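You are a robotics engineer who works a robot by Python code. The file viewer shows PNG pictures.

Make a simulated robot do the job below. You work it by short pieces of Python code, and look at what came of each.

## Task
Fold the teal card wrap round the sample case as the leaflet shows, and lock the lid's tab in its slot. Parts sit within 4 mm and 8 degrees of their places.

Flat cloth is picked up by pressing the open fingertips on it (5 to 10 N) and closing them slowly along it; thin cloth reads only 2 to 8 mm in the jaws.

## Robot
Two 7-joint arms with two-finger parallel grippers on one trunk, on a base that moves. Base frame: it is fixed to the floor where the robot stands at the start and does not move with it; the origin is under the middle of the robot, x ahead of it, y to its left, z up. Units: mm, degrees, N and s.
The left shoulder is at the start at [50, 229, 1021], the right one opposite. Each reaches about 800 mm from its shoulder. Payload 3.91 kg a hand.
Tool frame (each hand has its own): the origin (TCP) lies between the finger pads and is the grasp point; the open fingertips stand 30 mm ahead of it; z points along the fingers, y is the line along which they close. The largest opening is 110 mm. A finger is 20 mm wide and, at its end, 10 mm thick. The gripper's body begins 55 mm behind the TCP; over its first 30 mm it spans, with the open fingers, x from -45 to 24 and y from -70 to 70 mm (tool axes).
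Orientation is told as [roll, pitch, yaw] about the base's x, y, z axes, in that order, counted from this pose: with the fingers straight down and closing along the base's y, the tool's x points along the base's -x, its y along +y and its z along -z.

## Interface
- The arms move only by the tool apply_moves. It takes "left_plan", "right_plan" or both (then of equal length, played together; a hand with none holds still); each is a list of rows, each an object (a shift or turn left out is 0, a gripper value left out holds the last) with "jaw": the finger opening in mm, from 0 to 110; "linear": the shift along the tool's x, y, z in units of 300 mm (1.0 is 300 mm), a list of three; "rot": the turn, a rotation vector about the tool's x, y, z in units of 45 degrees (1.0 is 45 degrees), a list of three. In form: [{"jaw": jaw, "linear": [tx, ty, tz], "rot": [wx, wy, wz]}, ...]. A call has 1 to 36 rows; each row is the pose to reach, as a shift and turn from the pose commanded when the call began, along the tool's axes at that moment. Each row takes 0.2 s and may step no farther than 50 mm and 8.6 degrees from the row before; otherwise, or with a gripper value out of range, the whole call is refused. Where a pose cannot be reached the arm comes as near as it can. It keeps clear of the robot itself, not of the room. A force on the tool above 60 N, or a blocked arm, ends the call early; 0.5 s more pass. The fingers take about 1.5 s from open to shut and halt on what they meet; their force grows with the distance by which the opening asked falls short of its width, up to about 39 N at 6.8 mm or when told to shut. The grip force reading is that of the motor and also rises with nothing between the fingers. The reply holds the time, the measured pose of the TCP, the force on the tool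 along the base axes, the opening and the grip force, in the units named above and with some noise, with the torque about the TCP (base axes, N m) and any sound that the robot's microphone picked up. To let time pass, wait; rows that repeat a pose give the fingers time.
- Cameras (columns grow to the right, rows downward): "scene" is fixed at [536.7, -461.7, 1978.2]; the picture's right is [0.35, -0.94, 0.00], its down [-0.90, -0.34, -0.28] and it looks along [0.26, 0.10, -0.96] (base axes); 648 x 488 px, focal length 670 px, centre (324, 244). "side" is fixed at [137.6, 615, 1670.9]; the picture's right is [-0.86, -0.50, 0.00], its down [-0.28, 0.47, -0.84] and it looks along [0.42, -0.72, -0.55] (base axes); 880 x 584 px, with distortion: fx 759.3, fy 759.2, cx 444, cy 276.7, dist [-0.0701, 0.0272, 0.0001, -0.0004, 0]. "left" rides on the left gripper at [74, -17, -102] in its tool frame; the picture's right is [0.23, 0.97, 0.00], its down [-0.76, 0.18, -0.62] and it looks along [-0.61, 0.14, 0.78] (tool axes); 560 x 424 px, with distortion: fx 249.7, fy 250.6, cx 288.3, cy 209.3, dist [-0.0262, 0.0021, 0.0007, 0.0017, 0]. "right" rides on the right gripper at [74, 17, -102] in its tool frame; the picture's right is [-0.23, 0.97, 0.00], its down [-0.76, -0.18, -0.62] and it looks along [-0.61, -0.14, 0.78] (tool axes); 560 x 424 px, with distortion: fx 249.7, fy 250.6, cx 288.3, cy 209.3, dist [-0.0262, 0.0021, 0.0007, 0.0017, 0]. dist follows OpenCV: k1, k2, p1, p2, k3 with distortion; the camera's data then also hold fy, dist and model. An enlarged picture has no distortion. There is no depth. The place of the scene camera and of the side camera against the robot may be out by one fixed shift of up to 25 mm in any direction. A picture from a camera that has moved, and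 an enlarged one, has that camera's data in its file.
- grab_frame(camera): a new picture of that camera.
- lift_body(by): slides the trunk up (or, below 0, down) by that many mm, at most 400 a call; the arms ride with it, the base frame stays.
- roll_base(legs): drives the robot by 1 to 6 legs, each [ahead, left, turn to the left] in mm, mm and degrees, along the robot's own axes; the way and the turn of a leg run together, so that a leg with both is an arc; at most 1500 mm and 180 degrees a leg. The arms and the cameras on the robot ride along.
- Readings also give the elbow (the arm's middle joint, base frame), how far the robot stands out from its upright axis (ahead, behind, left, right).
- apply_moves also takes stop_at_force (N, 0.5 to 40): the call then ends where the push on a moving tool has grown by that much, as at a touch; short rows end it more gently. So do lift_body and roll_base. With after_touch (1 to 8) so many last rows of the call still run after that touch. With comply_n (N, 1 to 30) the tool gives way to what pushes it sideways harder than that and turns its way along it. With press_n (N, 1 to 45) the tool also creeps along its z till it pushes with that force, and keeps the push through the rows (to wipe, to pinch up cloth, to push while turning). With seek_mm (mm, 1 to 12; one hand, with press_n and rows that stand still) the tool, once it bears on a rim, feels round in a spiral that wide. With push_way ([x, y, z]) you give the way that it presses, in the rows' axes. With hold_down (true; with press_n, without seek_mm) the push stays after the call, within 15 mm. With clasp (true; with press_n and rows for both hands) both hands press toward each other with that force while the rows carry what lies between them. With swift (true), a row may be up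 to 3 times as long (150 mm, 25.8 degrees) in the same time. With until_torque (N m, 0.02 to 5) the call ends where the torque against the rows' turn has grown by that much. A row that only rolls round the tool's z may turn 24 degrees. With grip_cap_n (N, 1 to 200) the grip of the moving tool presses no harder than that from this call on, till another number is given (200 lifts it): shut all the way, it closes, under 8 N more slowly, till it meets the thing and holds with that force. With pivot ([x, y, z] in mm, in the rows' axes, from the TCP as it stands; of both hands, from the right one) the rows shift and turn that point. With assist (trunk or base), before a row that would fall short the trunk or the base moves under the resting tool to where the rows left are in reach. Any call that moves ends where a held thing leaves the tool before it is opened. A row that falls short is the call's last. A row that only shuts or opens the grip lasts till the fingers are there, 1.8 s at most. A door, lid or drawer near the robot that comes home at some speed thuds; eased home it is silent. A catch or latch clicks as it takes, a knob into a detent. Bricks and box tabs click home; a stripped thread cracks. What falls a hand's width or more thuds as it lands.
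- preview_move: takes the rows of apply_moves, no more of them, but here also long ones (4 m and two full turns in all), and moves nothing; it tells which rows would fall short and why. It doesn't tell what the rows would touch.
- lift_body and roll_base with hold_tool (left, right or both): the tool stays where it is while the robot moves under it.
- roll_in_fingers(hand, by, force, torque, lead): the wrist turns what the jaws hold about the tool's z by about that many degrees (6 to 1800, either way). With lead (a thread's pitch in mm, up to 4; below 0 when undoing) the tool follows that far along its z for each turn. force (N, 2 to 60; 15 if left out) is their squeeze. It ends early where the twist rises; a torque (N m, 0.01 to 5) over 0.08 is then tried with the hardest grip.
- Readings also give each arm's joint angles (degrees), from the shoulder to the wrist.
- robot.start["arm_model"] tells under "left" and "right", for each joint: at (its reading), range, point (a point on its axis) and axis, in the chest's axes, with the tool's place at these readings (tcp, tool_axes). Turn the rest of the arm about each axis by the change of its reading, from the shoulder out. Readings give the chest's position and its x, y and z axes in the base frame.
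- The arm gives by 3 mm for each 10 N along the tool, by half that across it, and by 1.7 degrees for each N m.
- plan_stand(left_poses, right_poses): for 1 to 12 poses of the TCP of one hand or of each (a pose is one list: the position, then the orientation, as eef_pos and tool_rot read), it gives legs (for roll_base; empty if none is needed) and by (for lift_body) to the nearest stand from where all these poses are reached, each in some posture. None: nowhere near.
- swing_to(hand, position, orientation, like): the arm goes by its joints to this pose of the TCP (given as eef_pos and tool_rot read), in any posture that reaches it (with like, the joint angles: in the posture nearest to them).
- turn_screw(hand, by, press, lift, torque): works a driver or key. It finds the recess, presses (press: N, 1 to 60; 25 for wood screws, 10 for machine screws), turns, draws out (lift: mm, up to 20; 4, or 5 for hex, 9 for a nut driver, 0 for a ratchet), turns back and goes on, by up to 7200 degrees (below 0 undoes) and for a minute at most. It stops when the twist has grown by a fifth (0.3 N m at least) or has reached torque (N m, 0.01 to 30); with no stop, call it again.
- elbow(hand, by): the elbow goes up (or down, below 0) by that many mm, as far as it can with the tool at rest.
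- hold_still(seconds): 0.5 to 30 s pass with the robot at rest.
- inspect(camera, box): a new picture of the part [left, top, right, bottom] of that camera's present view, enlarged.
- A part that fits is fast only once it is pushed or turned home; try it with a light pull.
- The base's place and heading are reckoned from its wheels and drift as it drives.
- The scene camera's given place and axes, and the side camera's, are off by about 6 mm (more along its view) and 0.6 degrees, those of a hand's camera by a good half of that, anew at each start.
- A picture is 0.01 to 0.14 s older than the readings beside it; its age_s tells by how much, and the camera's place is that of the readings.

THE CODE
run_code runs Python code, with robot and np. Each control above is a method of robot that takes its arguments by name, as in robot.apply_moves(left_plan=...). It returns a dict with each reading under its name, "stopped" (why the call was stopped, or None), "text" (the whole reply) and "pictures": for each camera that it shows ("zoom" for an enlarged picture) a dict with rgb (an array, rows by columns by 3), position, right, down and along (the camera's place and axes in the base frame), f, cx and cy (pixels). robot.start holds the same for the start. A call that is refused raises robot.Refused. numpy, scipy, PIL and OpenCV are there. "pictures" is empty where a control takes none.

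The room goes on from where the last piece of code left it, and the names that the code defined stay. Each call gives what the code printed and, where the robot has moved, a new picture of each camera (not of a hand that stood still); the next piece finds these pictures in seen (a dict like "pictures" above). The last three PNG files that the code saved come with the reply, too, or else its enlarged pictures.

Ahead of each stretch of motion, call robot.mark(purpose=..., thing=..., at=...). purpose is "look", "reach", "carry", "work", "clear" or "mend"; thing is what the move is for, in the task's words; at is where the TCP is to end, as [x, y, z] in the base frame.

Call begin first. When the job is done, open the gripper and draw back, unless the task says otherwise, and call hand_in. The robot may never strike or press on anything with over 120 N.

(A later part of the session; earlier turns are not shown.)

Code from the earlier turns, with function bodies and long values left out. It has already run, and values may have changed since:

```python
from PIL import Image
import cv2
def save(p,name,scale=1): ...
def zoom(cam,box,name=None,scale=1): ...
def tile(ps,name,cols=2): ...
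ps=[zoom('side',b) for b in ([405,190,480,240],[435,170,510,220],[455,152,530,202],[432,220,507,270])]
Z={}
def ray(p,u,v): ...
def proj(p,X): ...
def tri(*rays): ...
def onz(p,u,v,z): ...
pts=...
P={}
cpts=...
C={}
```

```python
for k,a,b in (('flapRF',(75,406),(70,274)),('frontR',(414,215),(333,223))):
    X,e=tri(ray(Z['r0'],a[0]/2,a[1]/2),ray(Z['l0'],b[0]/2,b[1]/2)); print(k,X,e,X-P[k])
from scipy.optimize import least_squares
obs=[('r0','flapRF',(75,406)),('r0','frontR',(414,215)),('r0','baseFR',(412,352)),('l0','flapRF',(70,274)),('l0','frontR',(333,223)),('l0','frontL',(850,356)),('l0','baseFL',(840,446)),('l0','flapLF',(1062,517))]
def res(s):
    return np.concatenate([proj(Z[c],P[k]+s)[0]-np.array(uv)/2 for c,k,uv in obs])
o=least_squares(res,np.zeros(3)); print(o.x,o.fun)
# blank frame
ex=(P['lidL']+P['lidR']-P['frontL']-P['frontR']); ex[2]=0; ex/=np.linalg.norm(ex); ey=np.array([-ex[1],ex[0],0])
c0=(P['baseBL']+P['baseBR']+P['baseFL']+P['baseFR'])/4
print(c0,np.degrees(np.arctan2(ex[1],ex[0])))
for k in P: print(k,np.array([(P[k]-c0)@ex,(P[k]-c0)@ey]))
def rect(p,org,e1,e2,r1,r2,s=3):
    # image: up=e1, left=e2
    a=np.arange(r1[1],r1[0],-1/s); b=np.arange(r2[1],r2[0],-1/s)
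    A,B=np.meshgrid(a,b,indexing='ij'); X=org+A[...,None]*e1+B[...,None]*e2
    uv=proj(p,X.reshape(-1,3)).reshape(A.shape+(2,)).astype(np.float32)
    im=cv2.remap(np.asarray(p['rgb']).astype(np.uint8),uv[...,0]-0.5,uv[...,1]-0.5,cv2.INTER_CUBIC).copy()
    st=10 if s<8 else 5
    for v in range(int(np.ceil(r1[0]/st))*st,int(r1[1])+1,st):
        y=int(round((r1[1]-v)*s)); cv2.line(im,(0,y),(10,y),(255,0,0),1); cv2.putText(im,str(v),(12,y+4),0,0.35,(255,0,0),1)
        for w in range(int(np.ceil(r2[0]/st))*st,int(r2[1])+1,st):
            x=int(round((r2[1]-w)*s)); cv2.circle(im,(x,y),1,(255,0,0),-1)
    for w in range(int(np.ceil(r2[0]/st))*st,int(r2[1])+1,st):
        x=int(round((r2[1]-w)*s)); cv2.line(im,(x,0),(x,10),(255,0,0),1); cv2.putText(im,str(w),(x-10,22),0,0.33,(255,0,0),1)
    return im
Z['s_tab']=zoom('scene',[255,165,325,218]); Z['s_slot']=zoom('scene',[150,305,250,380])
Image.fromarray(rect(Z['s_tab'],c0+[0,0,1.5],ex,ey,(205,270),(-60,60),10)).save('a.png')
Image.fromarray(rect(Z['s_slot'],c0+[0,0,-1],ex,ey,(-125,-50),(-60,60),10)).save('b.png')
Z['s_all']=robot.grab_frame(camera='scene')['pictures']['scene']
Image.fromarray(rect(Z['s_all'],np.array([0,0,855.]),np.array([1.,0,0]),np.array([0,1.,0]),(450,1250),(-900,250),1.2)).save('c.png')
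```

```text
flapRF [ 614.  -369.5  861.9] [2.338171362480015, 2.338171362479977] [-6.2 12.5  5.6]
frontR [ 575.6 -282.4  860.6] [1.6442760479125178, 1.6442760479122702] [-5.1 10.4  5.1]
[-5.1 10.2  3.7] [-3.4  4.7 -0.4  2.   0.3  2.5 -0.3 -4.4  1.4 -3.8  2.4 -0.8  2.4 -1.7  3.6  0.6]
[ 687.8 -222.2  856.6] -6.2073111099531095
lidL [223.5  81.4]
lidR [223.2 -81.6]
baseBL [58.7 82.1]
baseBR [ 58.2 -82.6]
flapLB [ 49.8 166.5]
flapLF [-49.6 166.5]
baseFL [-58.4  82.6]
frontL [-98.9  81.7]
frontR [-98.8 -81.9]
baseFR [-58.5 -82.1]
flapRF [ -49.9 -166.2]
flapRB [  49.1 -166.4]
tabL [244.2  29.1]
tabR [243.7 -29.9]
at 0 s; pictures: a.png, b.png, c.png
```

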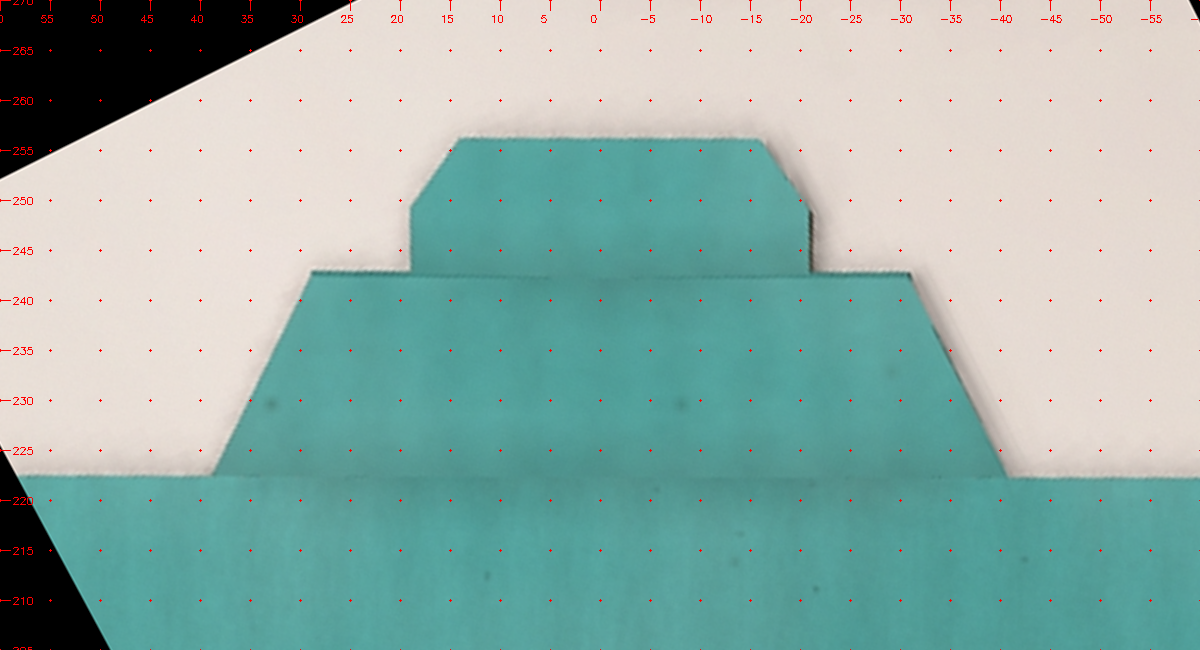

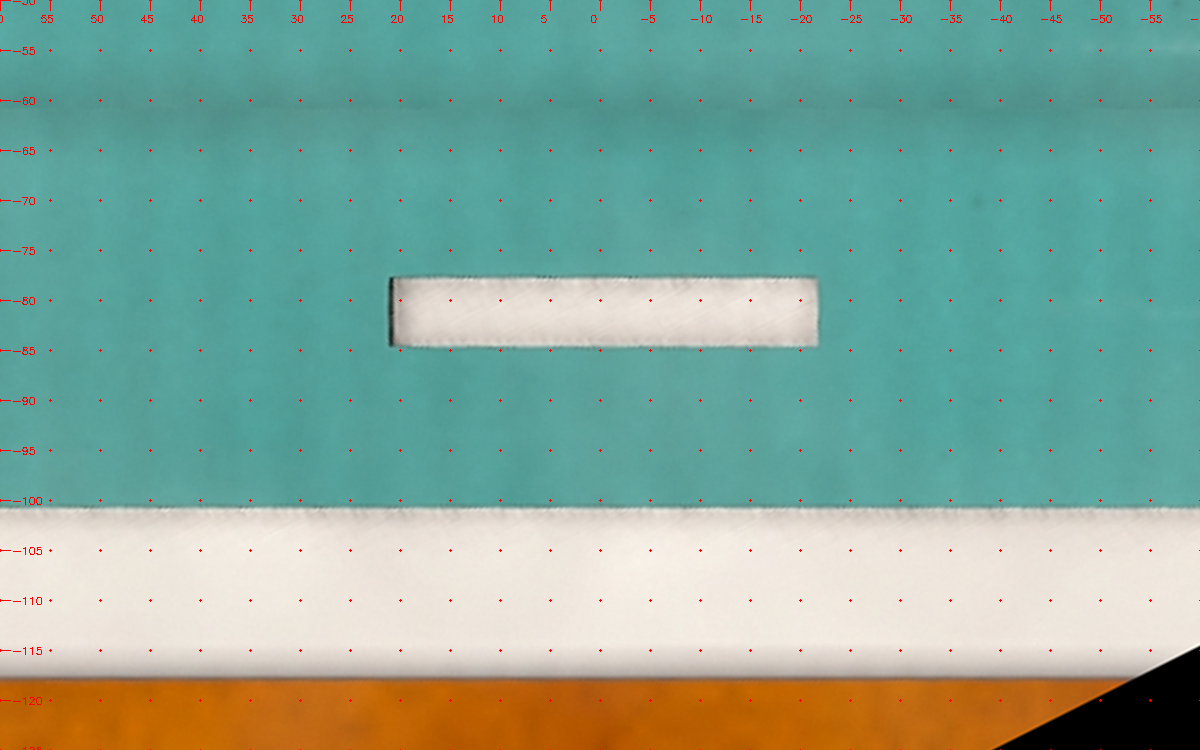

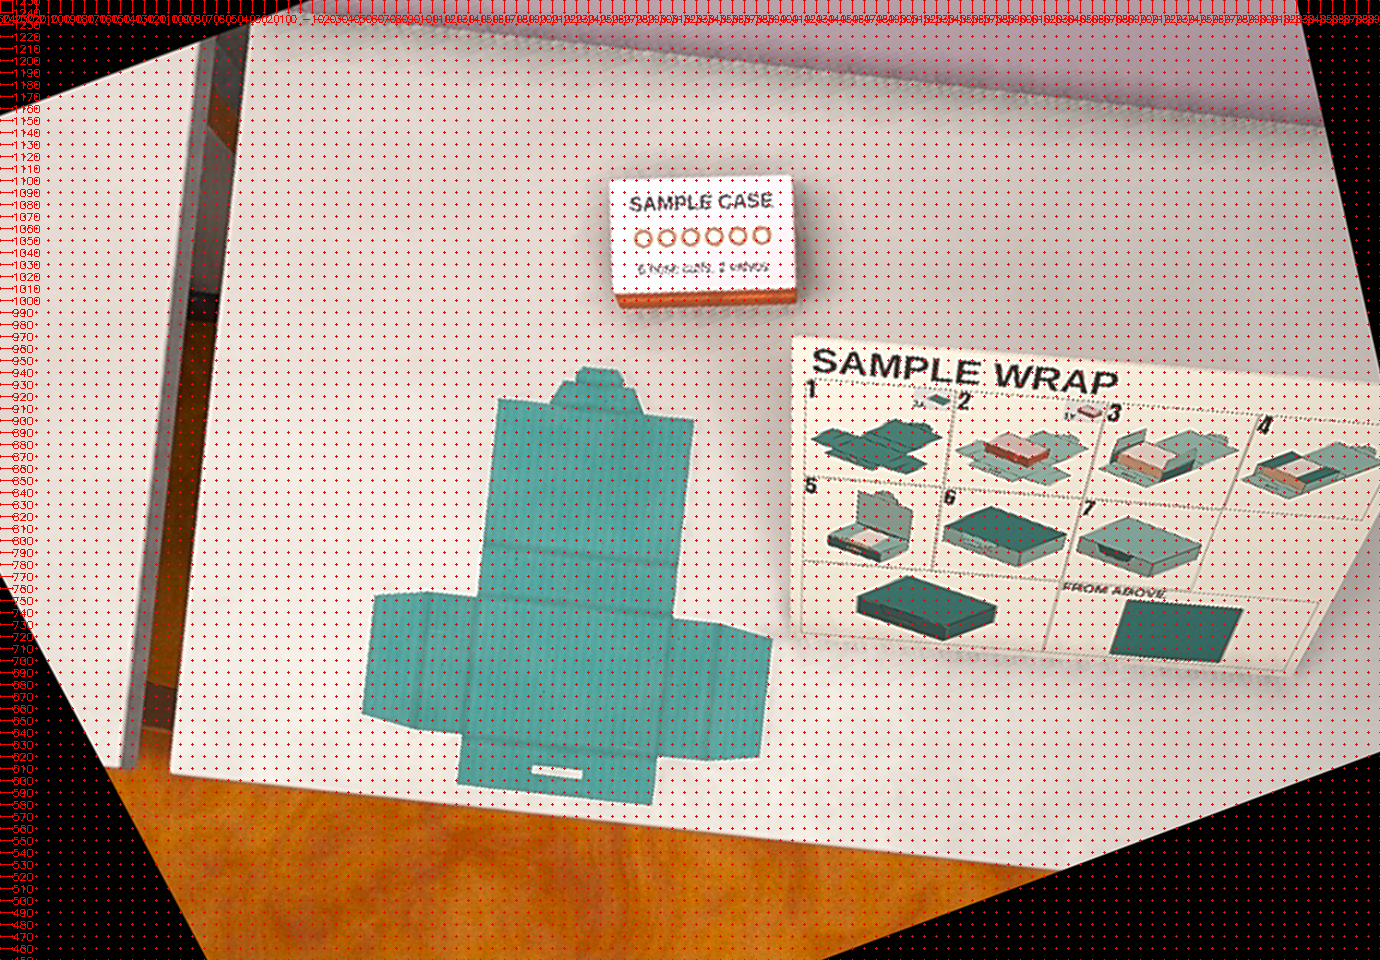

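```python
from scipy.spatial.transform import Rotation as Rot
OFF=np.array([-5.1,10.2,3.7])
cc=sum(C.values())/4+OFF; print(cc, np.degrees(np.arctan2(*(C['BL']+C['BR']-C['FL']-C['FR'])[[1,0]])))
for yaw in (91.7,-88.3):
  for h in ('left','right'):
    try:
        r=robot.plan_stand(**{h+'_poses':[[cc[0],cc[1],897,0,0,yaw],[cc[0],cc[1],960,0,0,yaw]]}); print(h,yaw,r['text'])
    except Exception as e: print(e)
zoom('side',[560,130,880,584],'a.png',1.5)
zoom('side',[430,40,800,380],'b.png',1.5)
zoom('left',[0,0,560,200],'c.png',2)
```

```text
[1035.1 -328.6  895.9] 1.7868529435647178
left 91.7 legs: [[375.0, -150.0, 0.0], [0.0, 0.0, -90.0]]
by: 0.0
right 91.7 legs: [[375.0, -150.0, 0.0], [0.0, 0.0, 30.0]]
by: 100.0
left -88.3 legs: [[375.0, -150.0, 0.0], [0.0, 0.0, -90.0]]
by: 0.0
right -88.3 legs: [[375.0, -150.0, 0.0], [0.0, 0.0, 30.0]]
by: 100.0
at 0 s; pictures: scene, side, a.png, b.png, c.png
```

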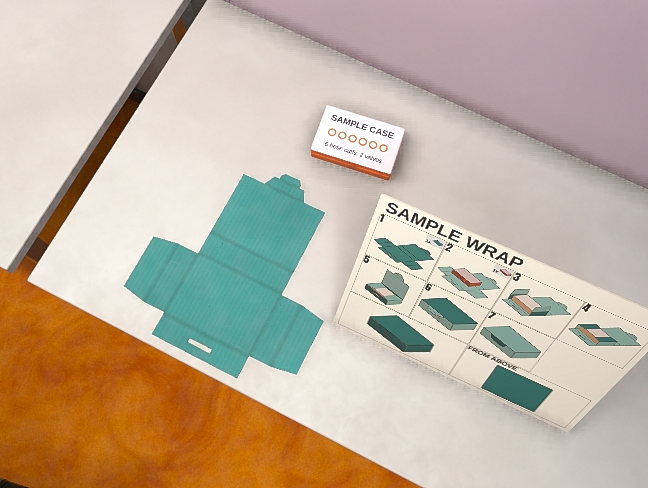

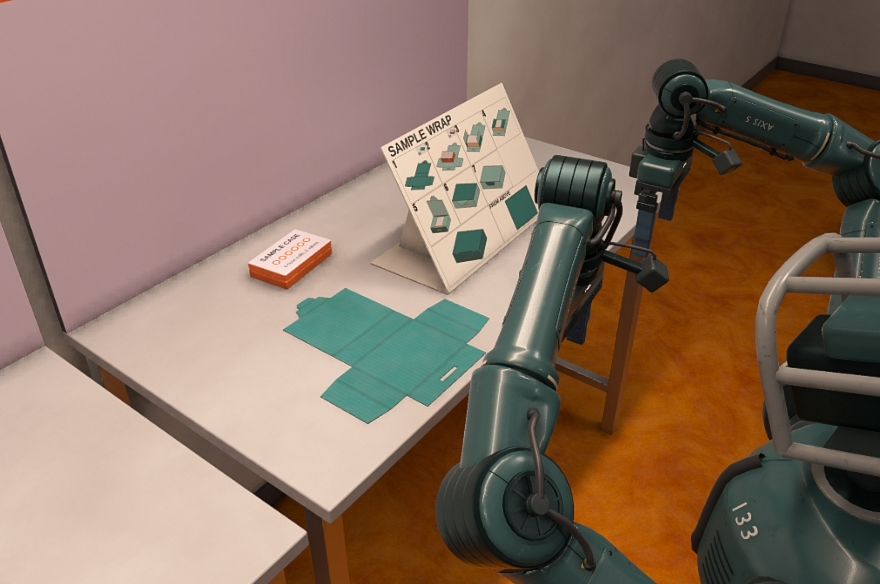

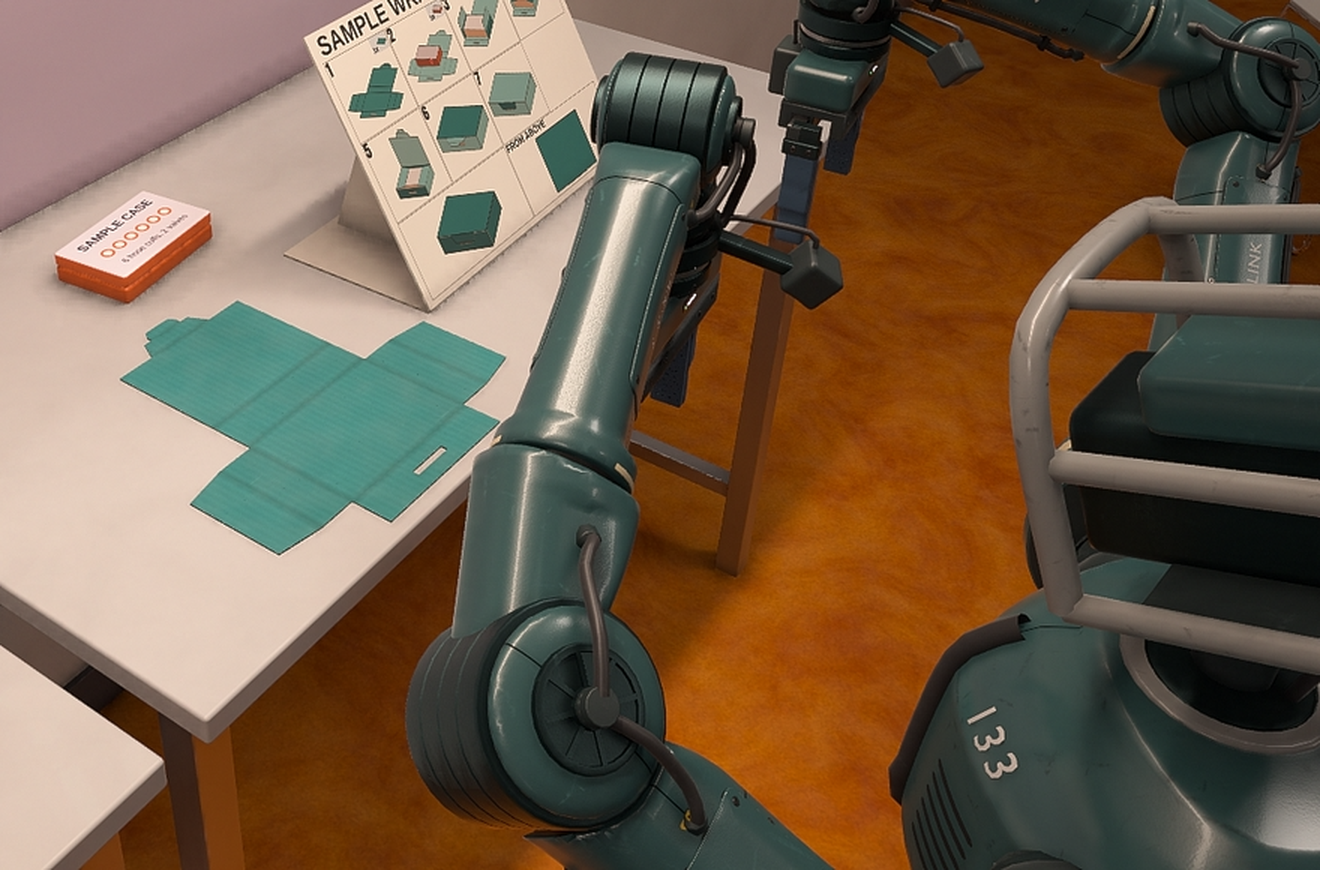

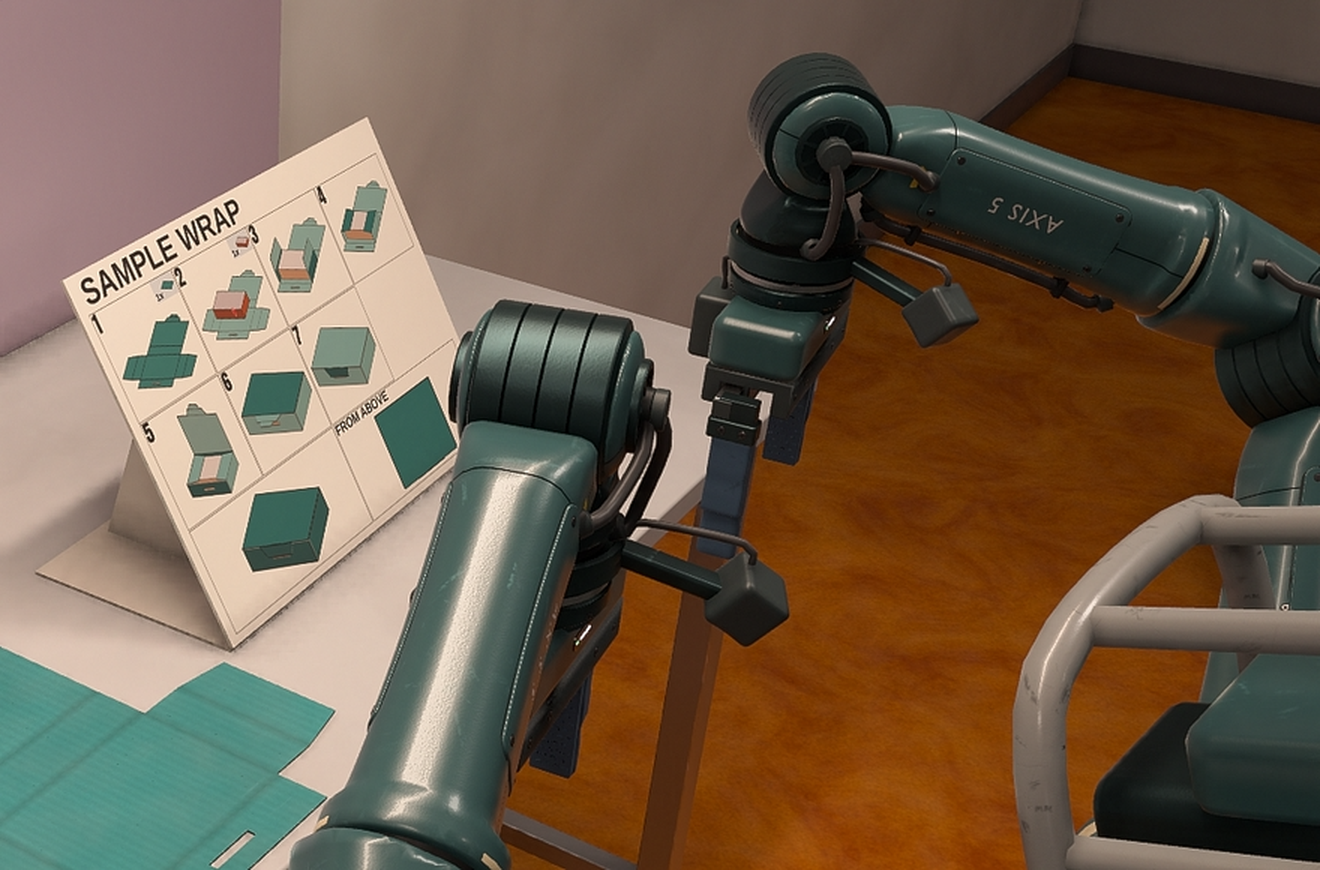

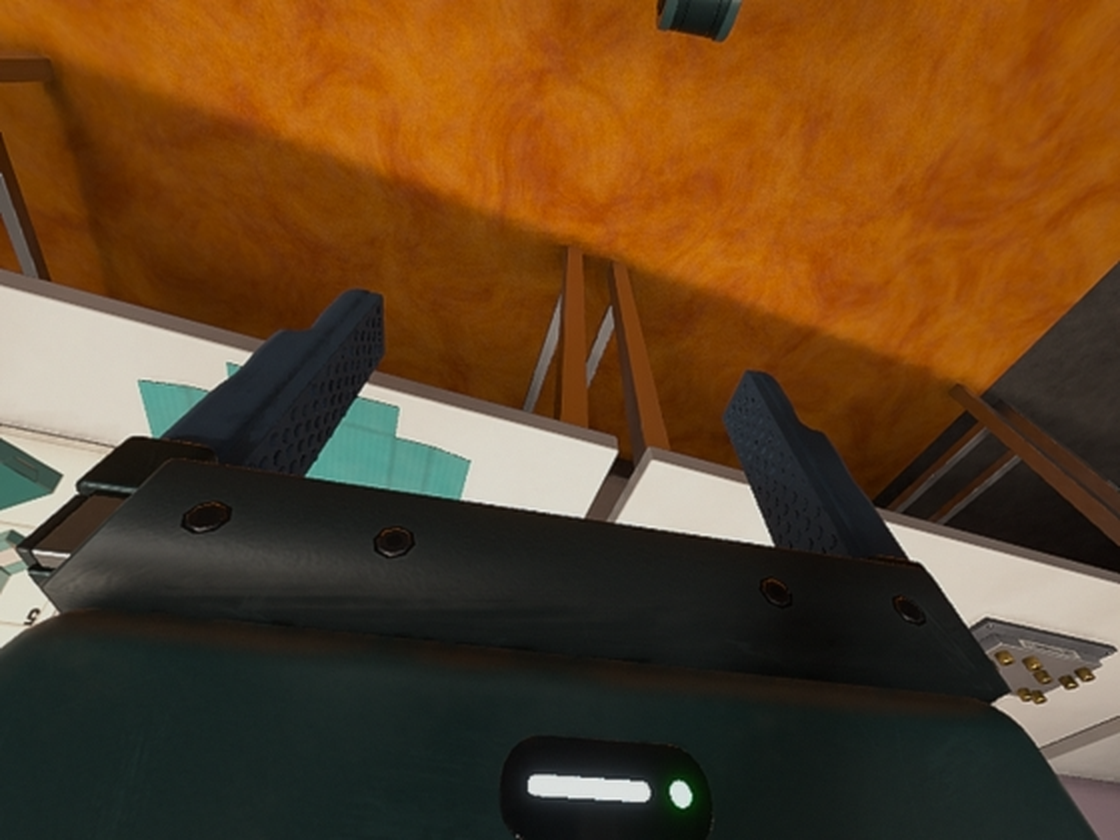

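```python
Z['L4']=zoom('scene',[566,305,646,365],'a.png',2.5)
Z['L3']=zoom('scene',[498,275,578,335],'b.png',2.5)
Z['fing']=zoom('side',[600,170,720,255],'c.png',1.5)
```

```text
at 0 s; pictures: a.png, b.png, c.png
```

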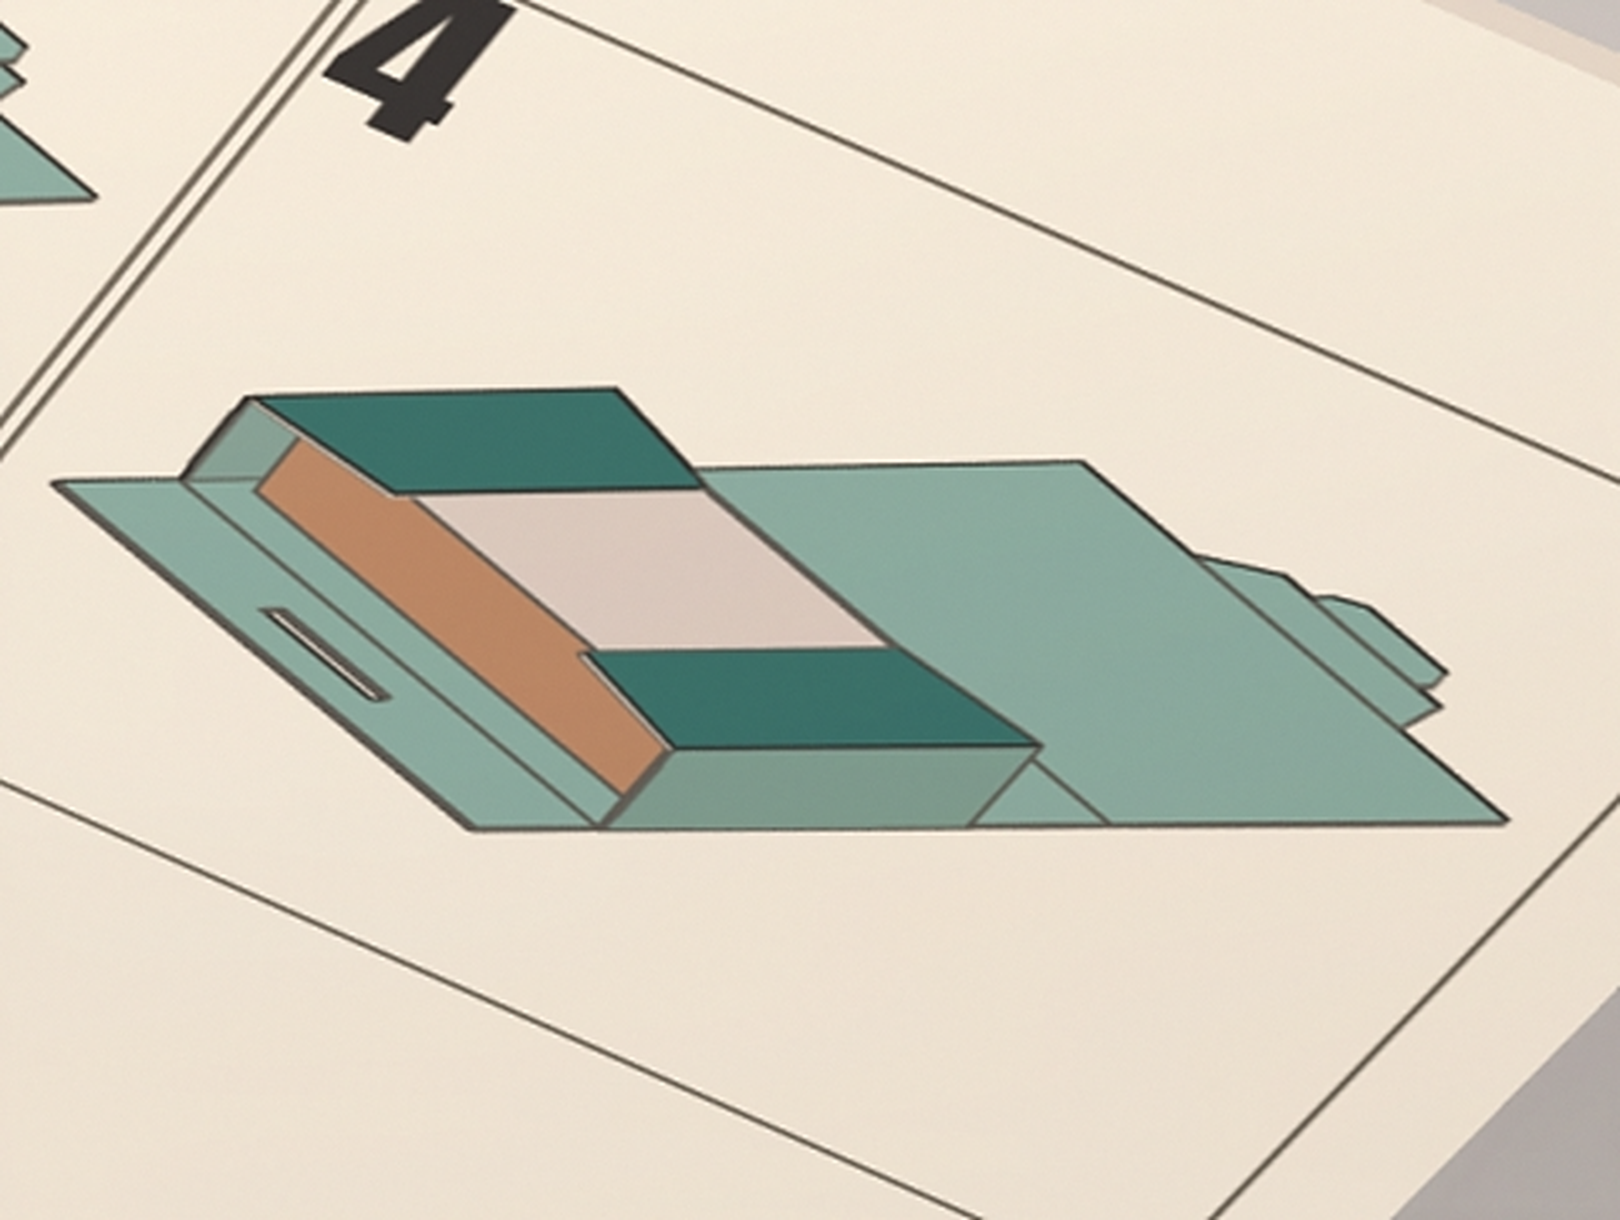

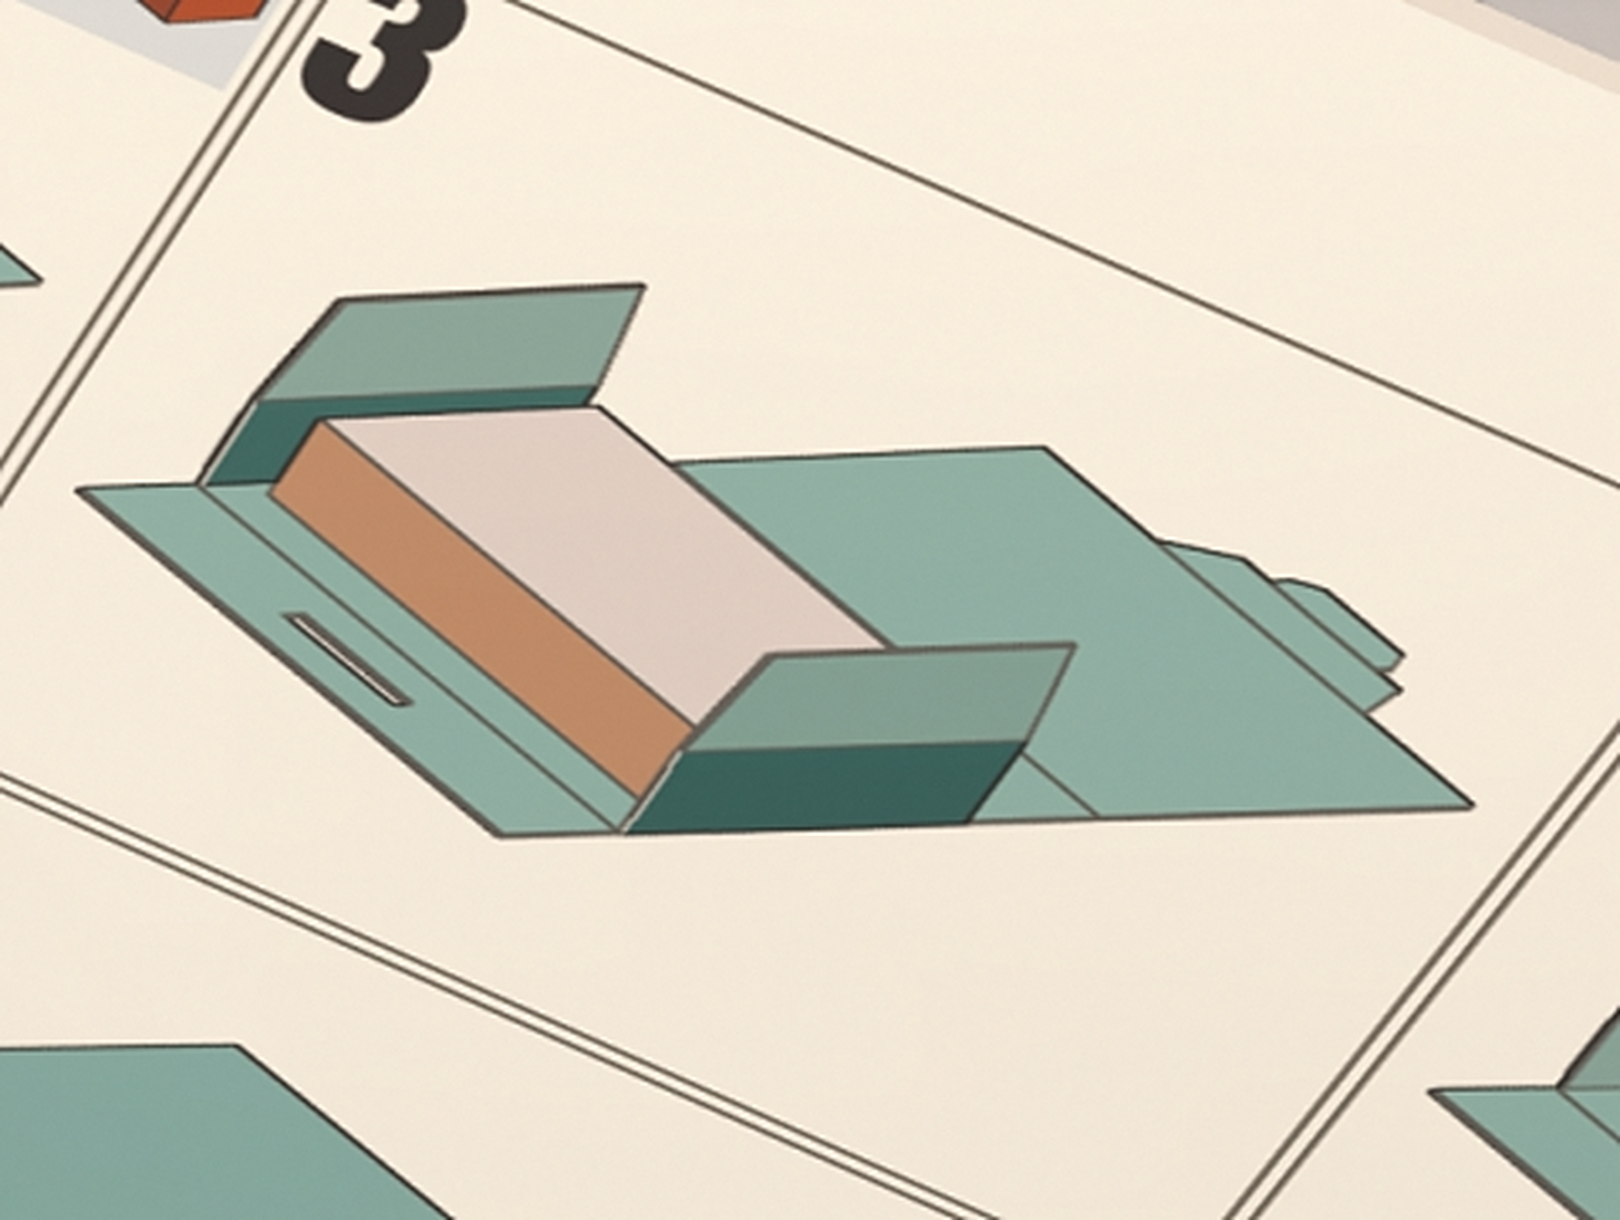

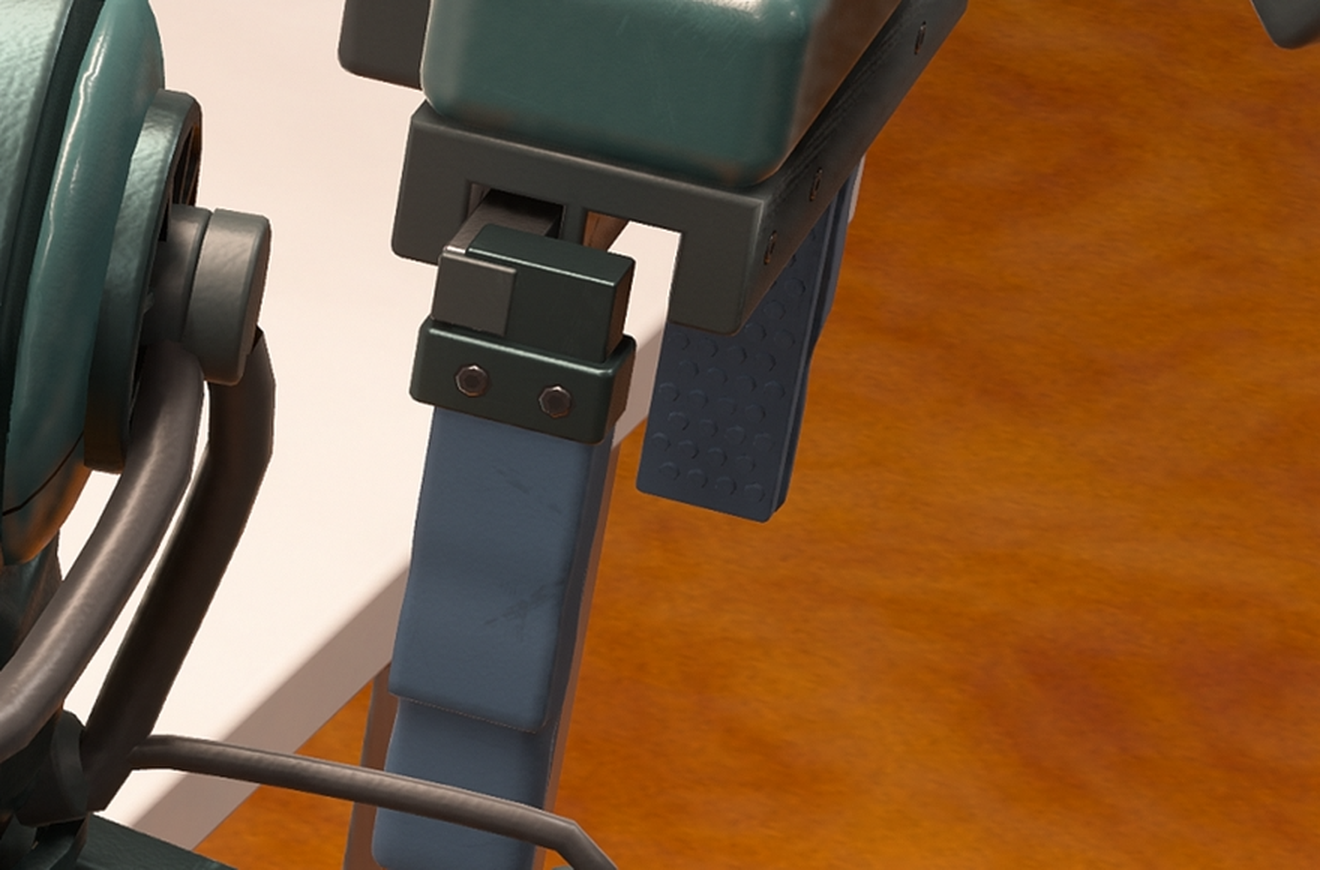

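```python
src=np.array([(80,489),(500,834),(1045,447),(1473,802),(203,486),(622,830)],float); dst=np.array([(-99.5,82),(-99.5,-82),(223.3,81.6),(223.3,-81.6),(-59.5,82),(-59.5,-82)],float)
H,_=cv2.findHomography(src,dst); print(cv2.perspectiveTransform(np.array([[(271,494),(322,419),(598,406),(638,798),(1100,817),(970,822),(203,486)]],float),H))
ps,pd=robot.start['pictures']['scene'],robot.start['pictures']['side']
LF={}
for k,a,b in (('topL',(383,194),(381.5,147)),('botL',(334,320),(448,292))):
    X,e=tri(ray(ps,*a),ray(pd,*b)); LF[k]=X+OFF; print(k,X+OFF,e,(X-c0)@ex,(X-c0)@ey)
X=onz(pd,370,263,857); print('foot back',X+OFF,(X-c0)@ex,(X-c0)@ey)
AM=robot.start['arm_model']
def fk(h,q,allp=False):
    m=AM[h]; R=np.eye(3); t=np.zeros(3); ptsj=[]
    for i in range(7):
        a=np.array(m['axis'][i]); a=a/np.linalg.norm(a); p=np.array(m['point'][i])
        ptsj.append(R@p+t)
        Ri=Rot.from_rotvec(a*np.radians(q[i]-m['at'][i])).as_matrix()
        t=R@(p-Ri@p)+t; R=R@Ri
    T=R@np.array(m['tcp'])+t; Rt=R@np.array(m['tool_axes']).T
    return (T,Rt,ptsj) if allp else (T,Rt)
R0=np.diag([-1.,1,-1])
def RPY(r,p,y): return Rot.from_euler('xyz',[r,p,y],degrees=True).as_matrix()@R0
def toRPY(R): return Rot.from_matrix(R@R0.T).as_euler('xyz',degrees=True)
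def Rz(a): return Rot.from_euler('z',a,degrees=True).as_matrix()
def ik(h,T,R,q0,chest,hd):
    Tc=Rz(hd).T@(np.array(T)-chest); Rc=Rz(hd).T@R
    rg=np.array(AM[h]['range']); q0=np.clip(np.array(q0,float),rg[:,0]+.5,rg[:,1]-.5)
    def f(q):
        t,r=fk(h,q); return np.r_[t-Tc,3*np.degrees(Rot.from_matrix(r@Rc.T).as_rotvec()),0.01*(q-q0)]
    o=least_squares(f,q0,bounds=(rg[:,0],rg[:,1]),max_nfev=60)
    return o.x,np.linalg.norm(o.fun[:6])
# far fingertip of the right hand in the side camera
Xt=np.array(robot.start['right_eef_pos'])
print(proj(Z['fing'],[Xt+[10,-55,-30],Xt+[-10,-55,-30]])*1.5, proj(Z['fing'],[Xt+[10,-55,-30]-OFF,Xt+[-10,-55,-30]-OFF])*1.5)
for h in ('left','right'):
    q=np.array(AM[h]['at']); q[3]=8; T,R,pj=fk(h,q,True); print(np.linalg.norm(pj[5]-pj[1]))
    q[3]=20; T,R,pj=fk(h,q,True); print(np.linalg.norm(pj[5]-pj[1]))
```

```text
[[[-39.9  76.3]
  [  6.  108.7]
  [ 99.  108.8]
  [-40.8 -67.5]
  [100.4 -83.1]
  [ 57.  -83.4]
  [-58.8  81.2]]]
topL [ 864.  -413.5 1122.6] [1.0635544517090243, 1.0635544517090165] 202.066351589119 -180.7019583754415
botL [ 719.4 -399.4  865.5] [0.7744044351080946, 0.7744044351078349] 56.73860230276458 -182.37530595837774
foot back [ 909.  -416.3  860.7] 247.13128980605885 -178.68696198145514
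[[608.2 534.4]
 [744.4 568.4]] [[591.1 518.7]
 [725.7 552.1]]
611.3652322226886
607.7353609467817
611.2738748863162
607.6544729023306
at 0 s; pictures: none, as the robot has not moved
```

```python
pl,pr=robot.start['pictures']['left'],robot.start['pictures']['right']
for z in (0,100,200,400,800): print(z,onz(pl,350,3,z))
print('legs left',onz(pl,284,108,0),onz(pl,307,116,0),'from right',onz(pr,386,89,0),onz(pr,411,85,0),'right leg',onz(pr,155,118,0))
print('side: right leg',onz(pd,608,433,0),'left leg top',onz(pd,335,525,830))
print(onz(pr,280,0,0),onz(pr,560,0,0),onz(pr,0,0,0),onz(pl,0,0,0),onz(pl,560,0,0))
zoom('left',[310,0,400,50],'a.png',1)
```

```text
0 [190.8 224.9   0. ]
100 [197.6 206.9 100. ]
200 [204.5 188.9 200. ]
400 [218.2 152.9 400. ]
800 [245.5  80.9 800. ]
legs left [645.1  60.8  -0. ] [656.8 181.2   0. ] from right [655.9  67.6   0. ] [663.8 181.6   0. ] right leg [  526.1 -1064.      0. ]
side: right leg [  541.9 -1084.      0. ] left leg top [600.7 111.2 830. ]
[ 227.5 -336.5    0. ] [465.7 745.4   0. ] [  -51.9 -1423.8     0. ] [  479.4 -1147.8     0. ] [ -23.5 1031.3    0. ]
at 0 s; pictures: a.png
```

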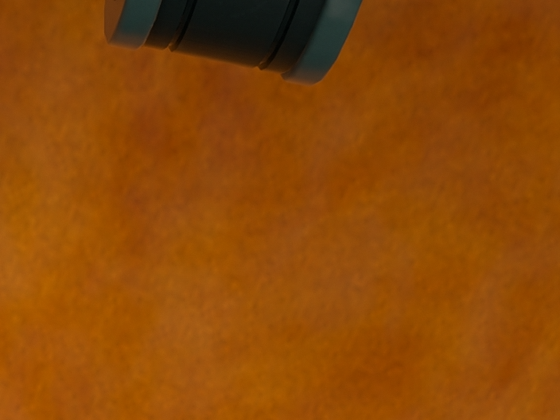

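```python
LAST={}
def show(r,keys=('eef_pos','tool_rot','wrist_force','grip_width','finger_force','joint angles','elbow')):
    LAST.update({k:v for k,v in r.items() if k!='pictures'})
    print('t',r.get('time_s'),'stopped',r.get('stopped'),'base',r.get('robot x, y, heading'),'chest',r.get('chest position'))
    for h in ('left','right'): print(' ',h,*[f"{k}={r.get(h+'_'+k)}" for k in keys])
    known=set(robot.start.keys())
    for k in r:
        if k not in known: print('  >>',k,r[k])
robot.mark(purpose='reach',thing='sample case',at=[1035,-329,897])
r=robot.lift_body(by=80); show(r)
r=robot.roll_base(legs=[[362,-26,-51]]); show(r); print(r['text'])
```

```text
t 1.5 stopped None base [-1.6, -0.5, 0.2] chest [-0.6, -0.3, 1100.7]
  left eef_pos=[351.8, 14.8, 1239.7] tool_rot=[0.1, 0.0, 0.1] wrist_force=[-0.3, -0.4, 0.0] grip_width=110.0 finger_force=0.1 joint angles=[127.5, 12.2, -75.8, 79.3, -54.5, 115.0, -99.8] elbow=[289.4, 276.3, 1290.6]
  right eef_pos=[347.9, -331.1, 1236.3] tool_rot=[0.0, 0.0, -0.1] wrist_force=[0.2, 0.9, 0.2] grip_width=110.1 finger_force=0.0 joint angles=[-6.7, 133.1, 36.6, 92.0, -43.4, 108.3, -152.9] elbow=[90.5, -447.0, 1316.9]
t 4.3 stopped None base [307.6, -176.8, -49.6] chest [308.1, -171.7, 1100.1]
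  left eef_pos=[547.3, -430.6, 1238.9] tool_rot=[-0.1, 0.0, -49.6] wrist_force=[0.2, 0.3, 0.2] grip_width=110.0 finger_force=0.0 joint angles=[127.6, 12.1, -75.8, 79.2, -54.4, 115.1, -99.9] elbow=[706.7, -214.1, 1289.9]
  right eef_pos=[280.7, -652.7, 1235.3] tool_rot=[0.0, 0.0, -49.6] wrist_force=[0.0, 0.6, 0.6] grip_width=110.1 finger_force=0.0 joint angles=[-6.8, 133.1, 36.6, 91.9, -43.4, 108.3, -152.9] elbow=[29.2, -532.6, 1321.3]
time_s: 4.3
left_eef_pos: [547.3, -430.6, 1238.9]
left_tool_rot: [-0.1, 0.0, -49.6]
left_wrist_force: [0.2, 0.3, 0.2]
left_moment: [-0.02, -0.03, 0.01]
left_grip_width: 110.0
left_finger_force: 0.0
left_joint angles: [127.6, 12.1, -75.8, 79.2, -54.4, 115.1, -99.9]
left_elbow: [706.7, -214.1, 1289.9]
right_eef_pos: [280.7, -652.7, 1235.3]
right_tool_rot: [0.0, 0.0, -49.6]
right_wrist_force: [0.0, 0.6, 0.6]
right_moment: [0.02, 0.01, 0.01]
right_grip_width: 110.1
right_finger_force: 0.0
right_joint angles: [-6.8, 133.1, 36.6, 91.9, -43.4, 108.3, -152.9]
right_elbow: [29.2, -532.6, 1321.3]
trunk travel left (down, up): [-321.0, 182.0]
robot x, y, heading: [307.6, -176.8, -49.6]
stands out: [397.0, 295.0, 341.0, 520.0]
chest position: [308.1, -171.7, 1100.1]
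chest axes: [[0.6482, -0.7615, 0.0004], [0.7615, 0.6482, -0.0001], [-0.0001, 0.0004, 1.0]]
at 4 s; pictures: scene, right, left, side
```

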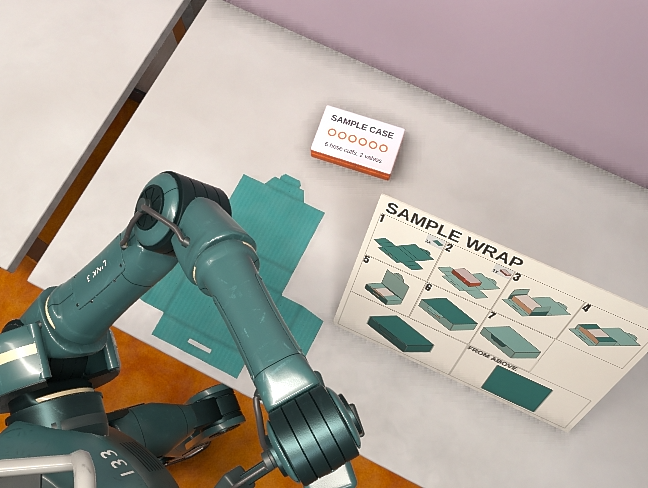

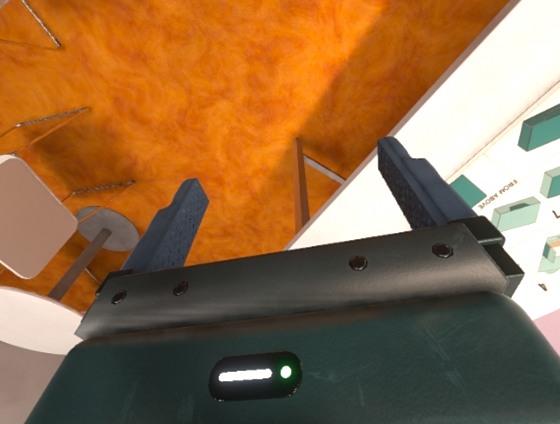

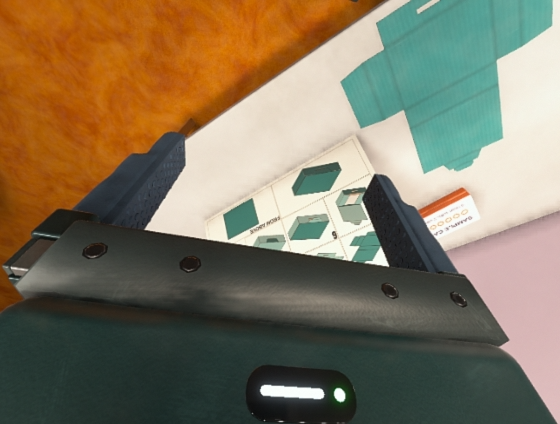

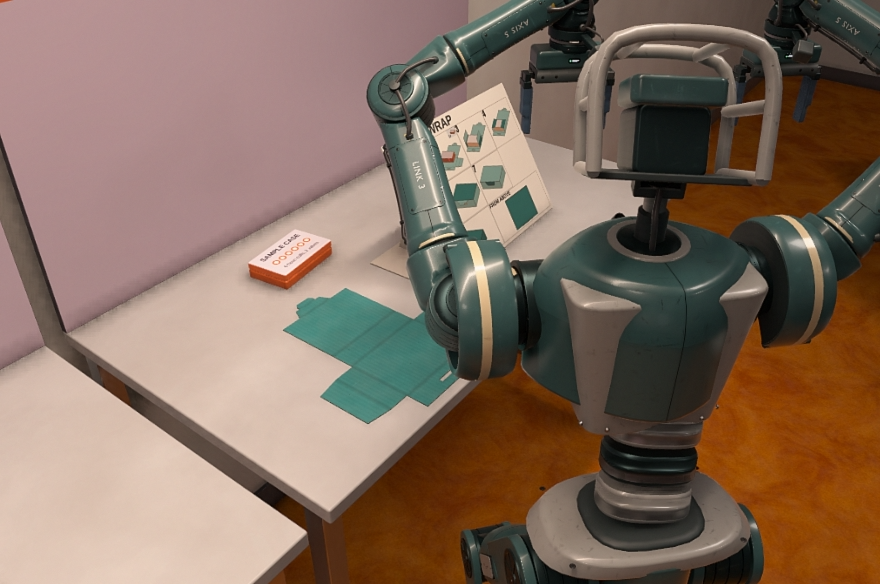

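```python
from scipy.interpolate import PchipInterpolator, CubicSpline
from scipy.spatial.transform import Slerp
CMD={}
def meas(h): return np.array(LAST[h+'_eef_pos'],float),RPY(*LAST[h+'_tool_rot'])
def sync(*hs):
    for h in (hs or ('left','right')): CMD[h]=meas(h)
sync()
def dense(h,wps,smooth=True,M=400,start=None):
    p0,Rs=start or CMD[h]
    Ps=[p0]+[np.array(w[0],float) for w in wps]; Rl=[Rs]
    for w in wps: Rl.append(w[1] if w[1] is not None else Rl[-1])
    d=[max(np.linalg.norm(Ps[i+1]-Ps[i]),4*np.degrees(Rot.from_matrix(Rl[i+1]@Rl[i].T).magnitude()),1e-3) for i in range(len(wps))]
    s=np.r_[0,np.cumsum(d)]; t=np.linspace(0,s[-1],M)
    X=PchipInterpolator(s,np.array(Ps))(t) if smooth and len(wps)>1 else np.c_[tuple(np.interp(t,s,np.array(Ps)[:,i]) for i in range(3))]
    return X,Slerp(s,Rot.from_matrix(Rl))(np.clip(t,0,s[-1])),t,s
def path(h,wps,n,jaw=None,smooth=True,ease=0.5,start=None):
    X,RR,t,s=dense(h,wps,smooth,M=2000,start=start)
    a=np.arange(1,n+1)/n; a=(1-ease)*a+ease*(0.5-0.5*np.cos(np.pi*a))
    idx=np.round(a*(len(t)-1)).astype(int)
    return [(X[i],RR[i].as_matrix(),jaw) for i in idx]
def rows(h,poses):
    p0,Rs=CMD[h]; out=[]
    for p,R,j in poses:
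        d={'linear':[float(x) for x in Rs.T@(np.array(p)-p0)/300],'rot':[float(x) for x in np.degrees(Rot.from_matrix(Rs.T@R).as_rotvec())/45]}
        if j is not None: d['jaw']=float(j)
        out.append(d)
    return out
def prev(left=None,right=None):
    kw={h+'_plan':rows(h,p) for h,p in (('left',left),('right',right)) if p}
    r=robot.preview_move(**kw); print('preview:',r['text']); return r
def go(left=None,right=None,quiet=False,**kw):
    for h,p in (('left',left),('right',right)):
        if p: kw[h+'_plan']=rows(h,p)
    r=robot.apply_moves(**kw)
    if quiet: LAST.update({k:v for k,v in r.items() if k!='pictures'})
    else: show(r)
    for h,p in (('left',left),('right',right)):
        if p:
            if r['stopped'] or 'press_n' in kw or 'comply_n' in kw: sync(h)
            else:
                CMD[h]=(np.array(p[-1][0],float),p[-1][1]); m=meas(h)
                print('  err',h,m[0]-CMD[h][0],np.degrees(Rot.from_matrix(m[1]@CMD[h][1].T).as_rotvec()))
    return r
pp=path('left',[((760,-250,1190),RPY(0,0,20)),((960,-262,1075),RPY(0,0,75)),((1033,-327,975),RPY(0,0,91.8))],24,jaw=110,ease=0.3)
prev(left=pp)
q=LAST['left_joint angles']
for p,R,j in pp[::3]+[pp[-1]]:
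    q,e=ik('left',p,R,q,np.array(LAST['chest position']),-49.6); print(p,q,round(e,1))
```

```text
preview: every row is in reach
[ 561.1 -410.5 1238.5] [128.2  16.5 -76.3  83.6 -52.7 114.8 -94.8] 0.0
[ 610.7 -345.4 1232.4] [131.   31.5 -79.2  95.4 -48.3 115.  -80.9] 0.0
[ 672.3 -284.8 1217.4] [137.9  46.9 -89.2 102.9 -47.1 115.  -71.5] 0.0
[ 744.1 -251.2 1195.2] [ 143.8   56.9 -102.4  102.7  -52.8  115.   -64.2] 0.0
[ 827.3 -251.4 1162.1] [ 140.2   60.  -109.2   94.3  -63.3  112.8  -56.8] 0.0
[ 913.4 -256.6 1111.8] [ 133.4   59.5 -115.1   81.8  -71.   106.   -49.9] 0.0
[ 975.1 -266.7 1059.9] [ 125.1   55.9 -118.2   68.9  -73.    98.4  -43.1] 0.0
[1015.  -301.3 1007.4] [ 114.1   47.6 -118.4   53.3  -71.2   91.7  -41.6] 0.0
[1033. -327.  975.] [ 106.8   40.5 -117.7   40.7  -69.2   89.1  -41.6] 0.0
at 4 s; pictures: scene, side
```

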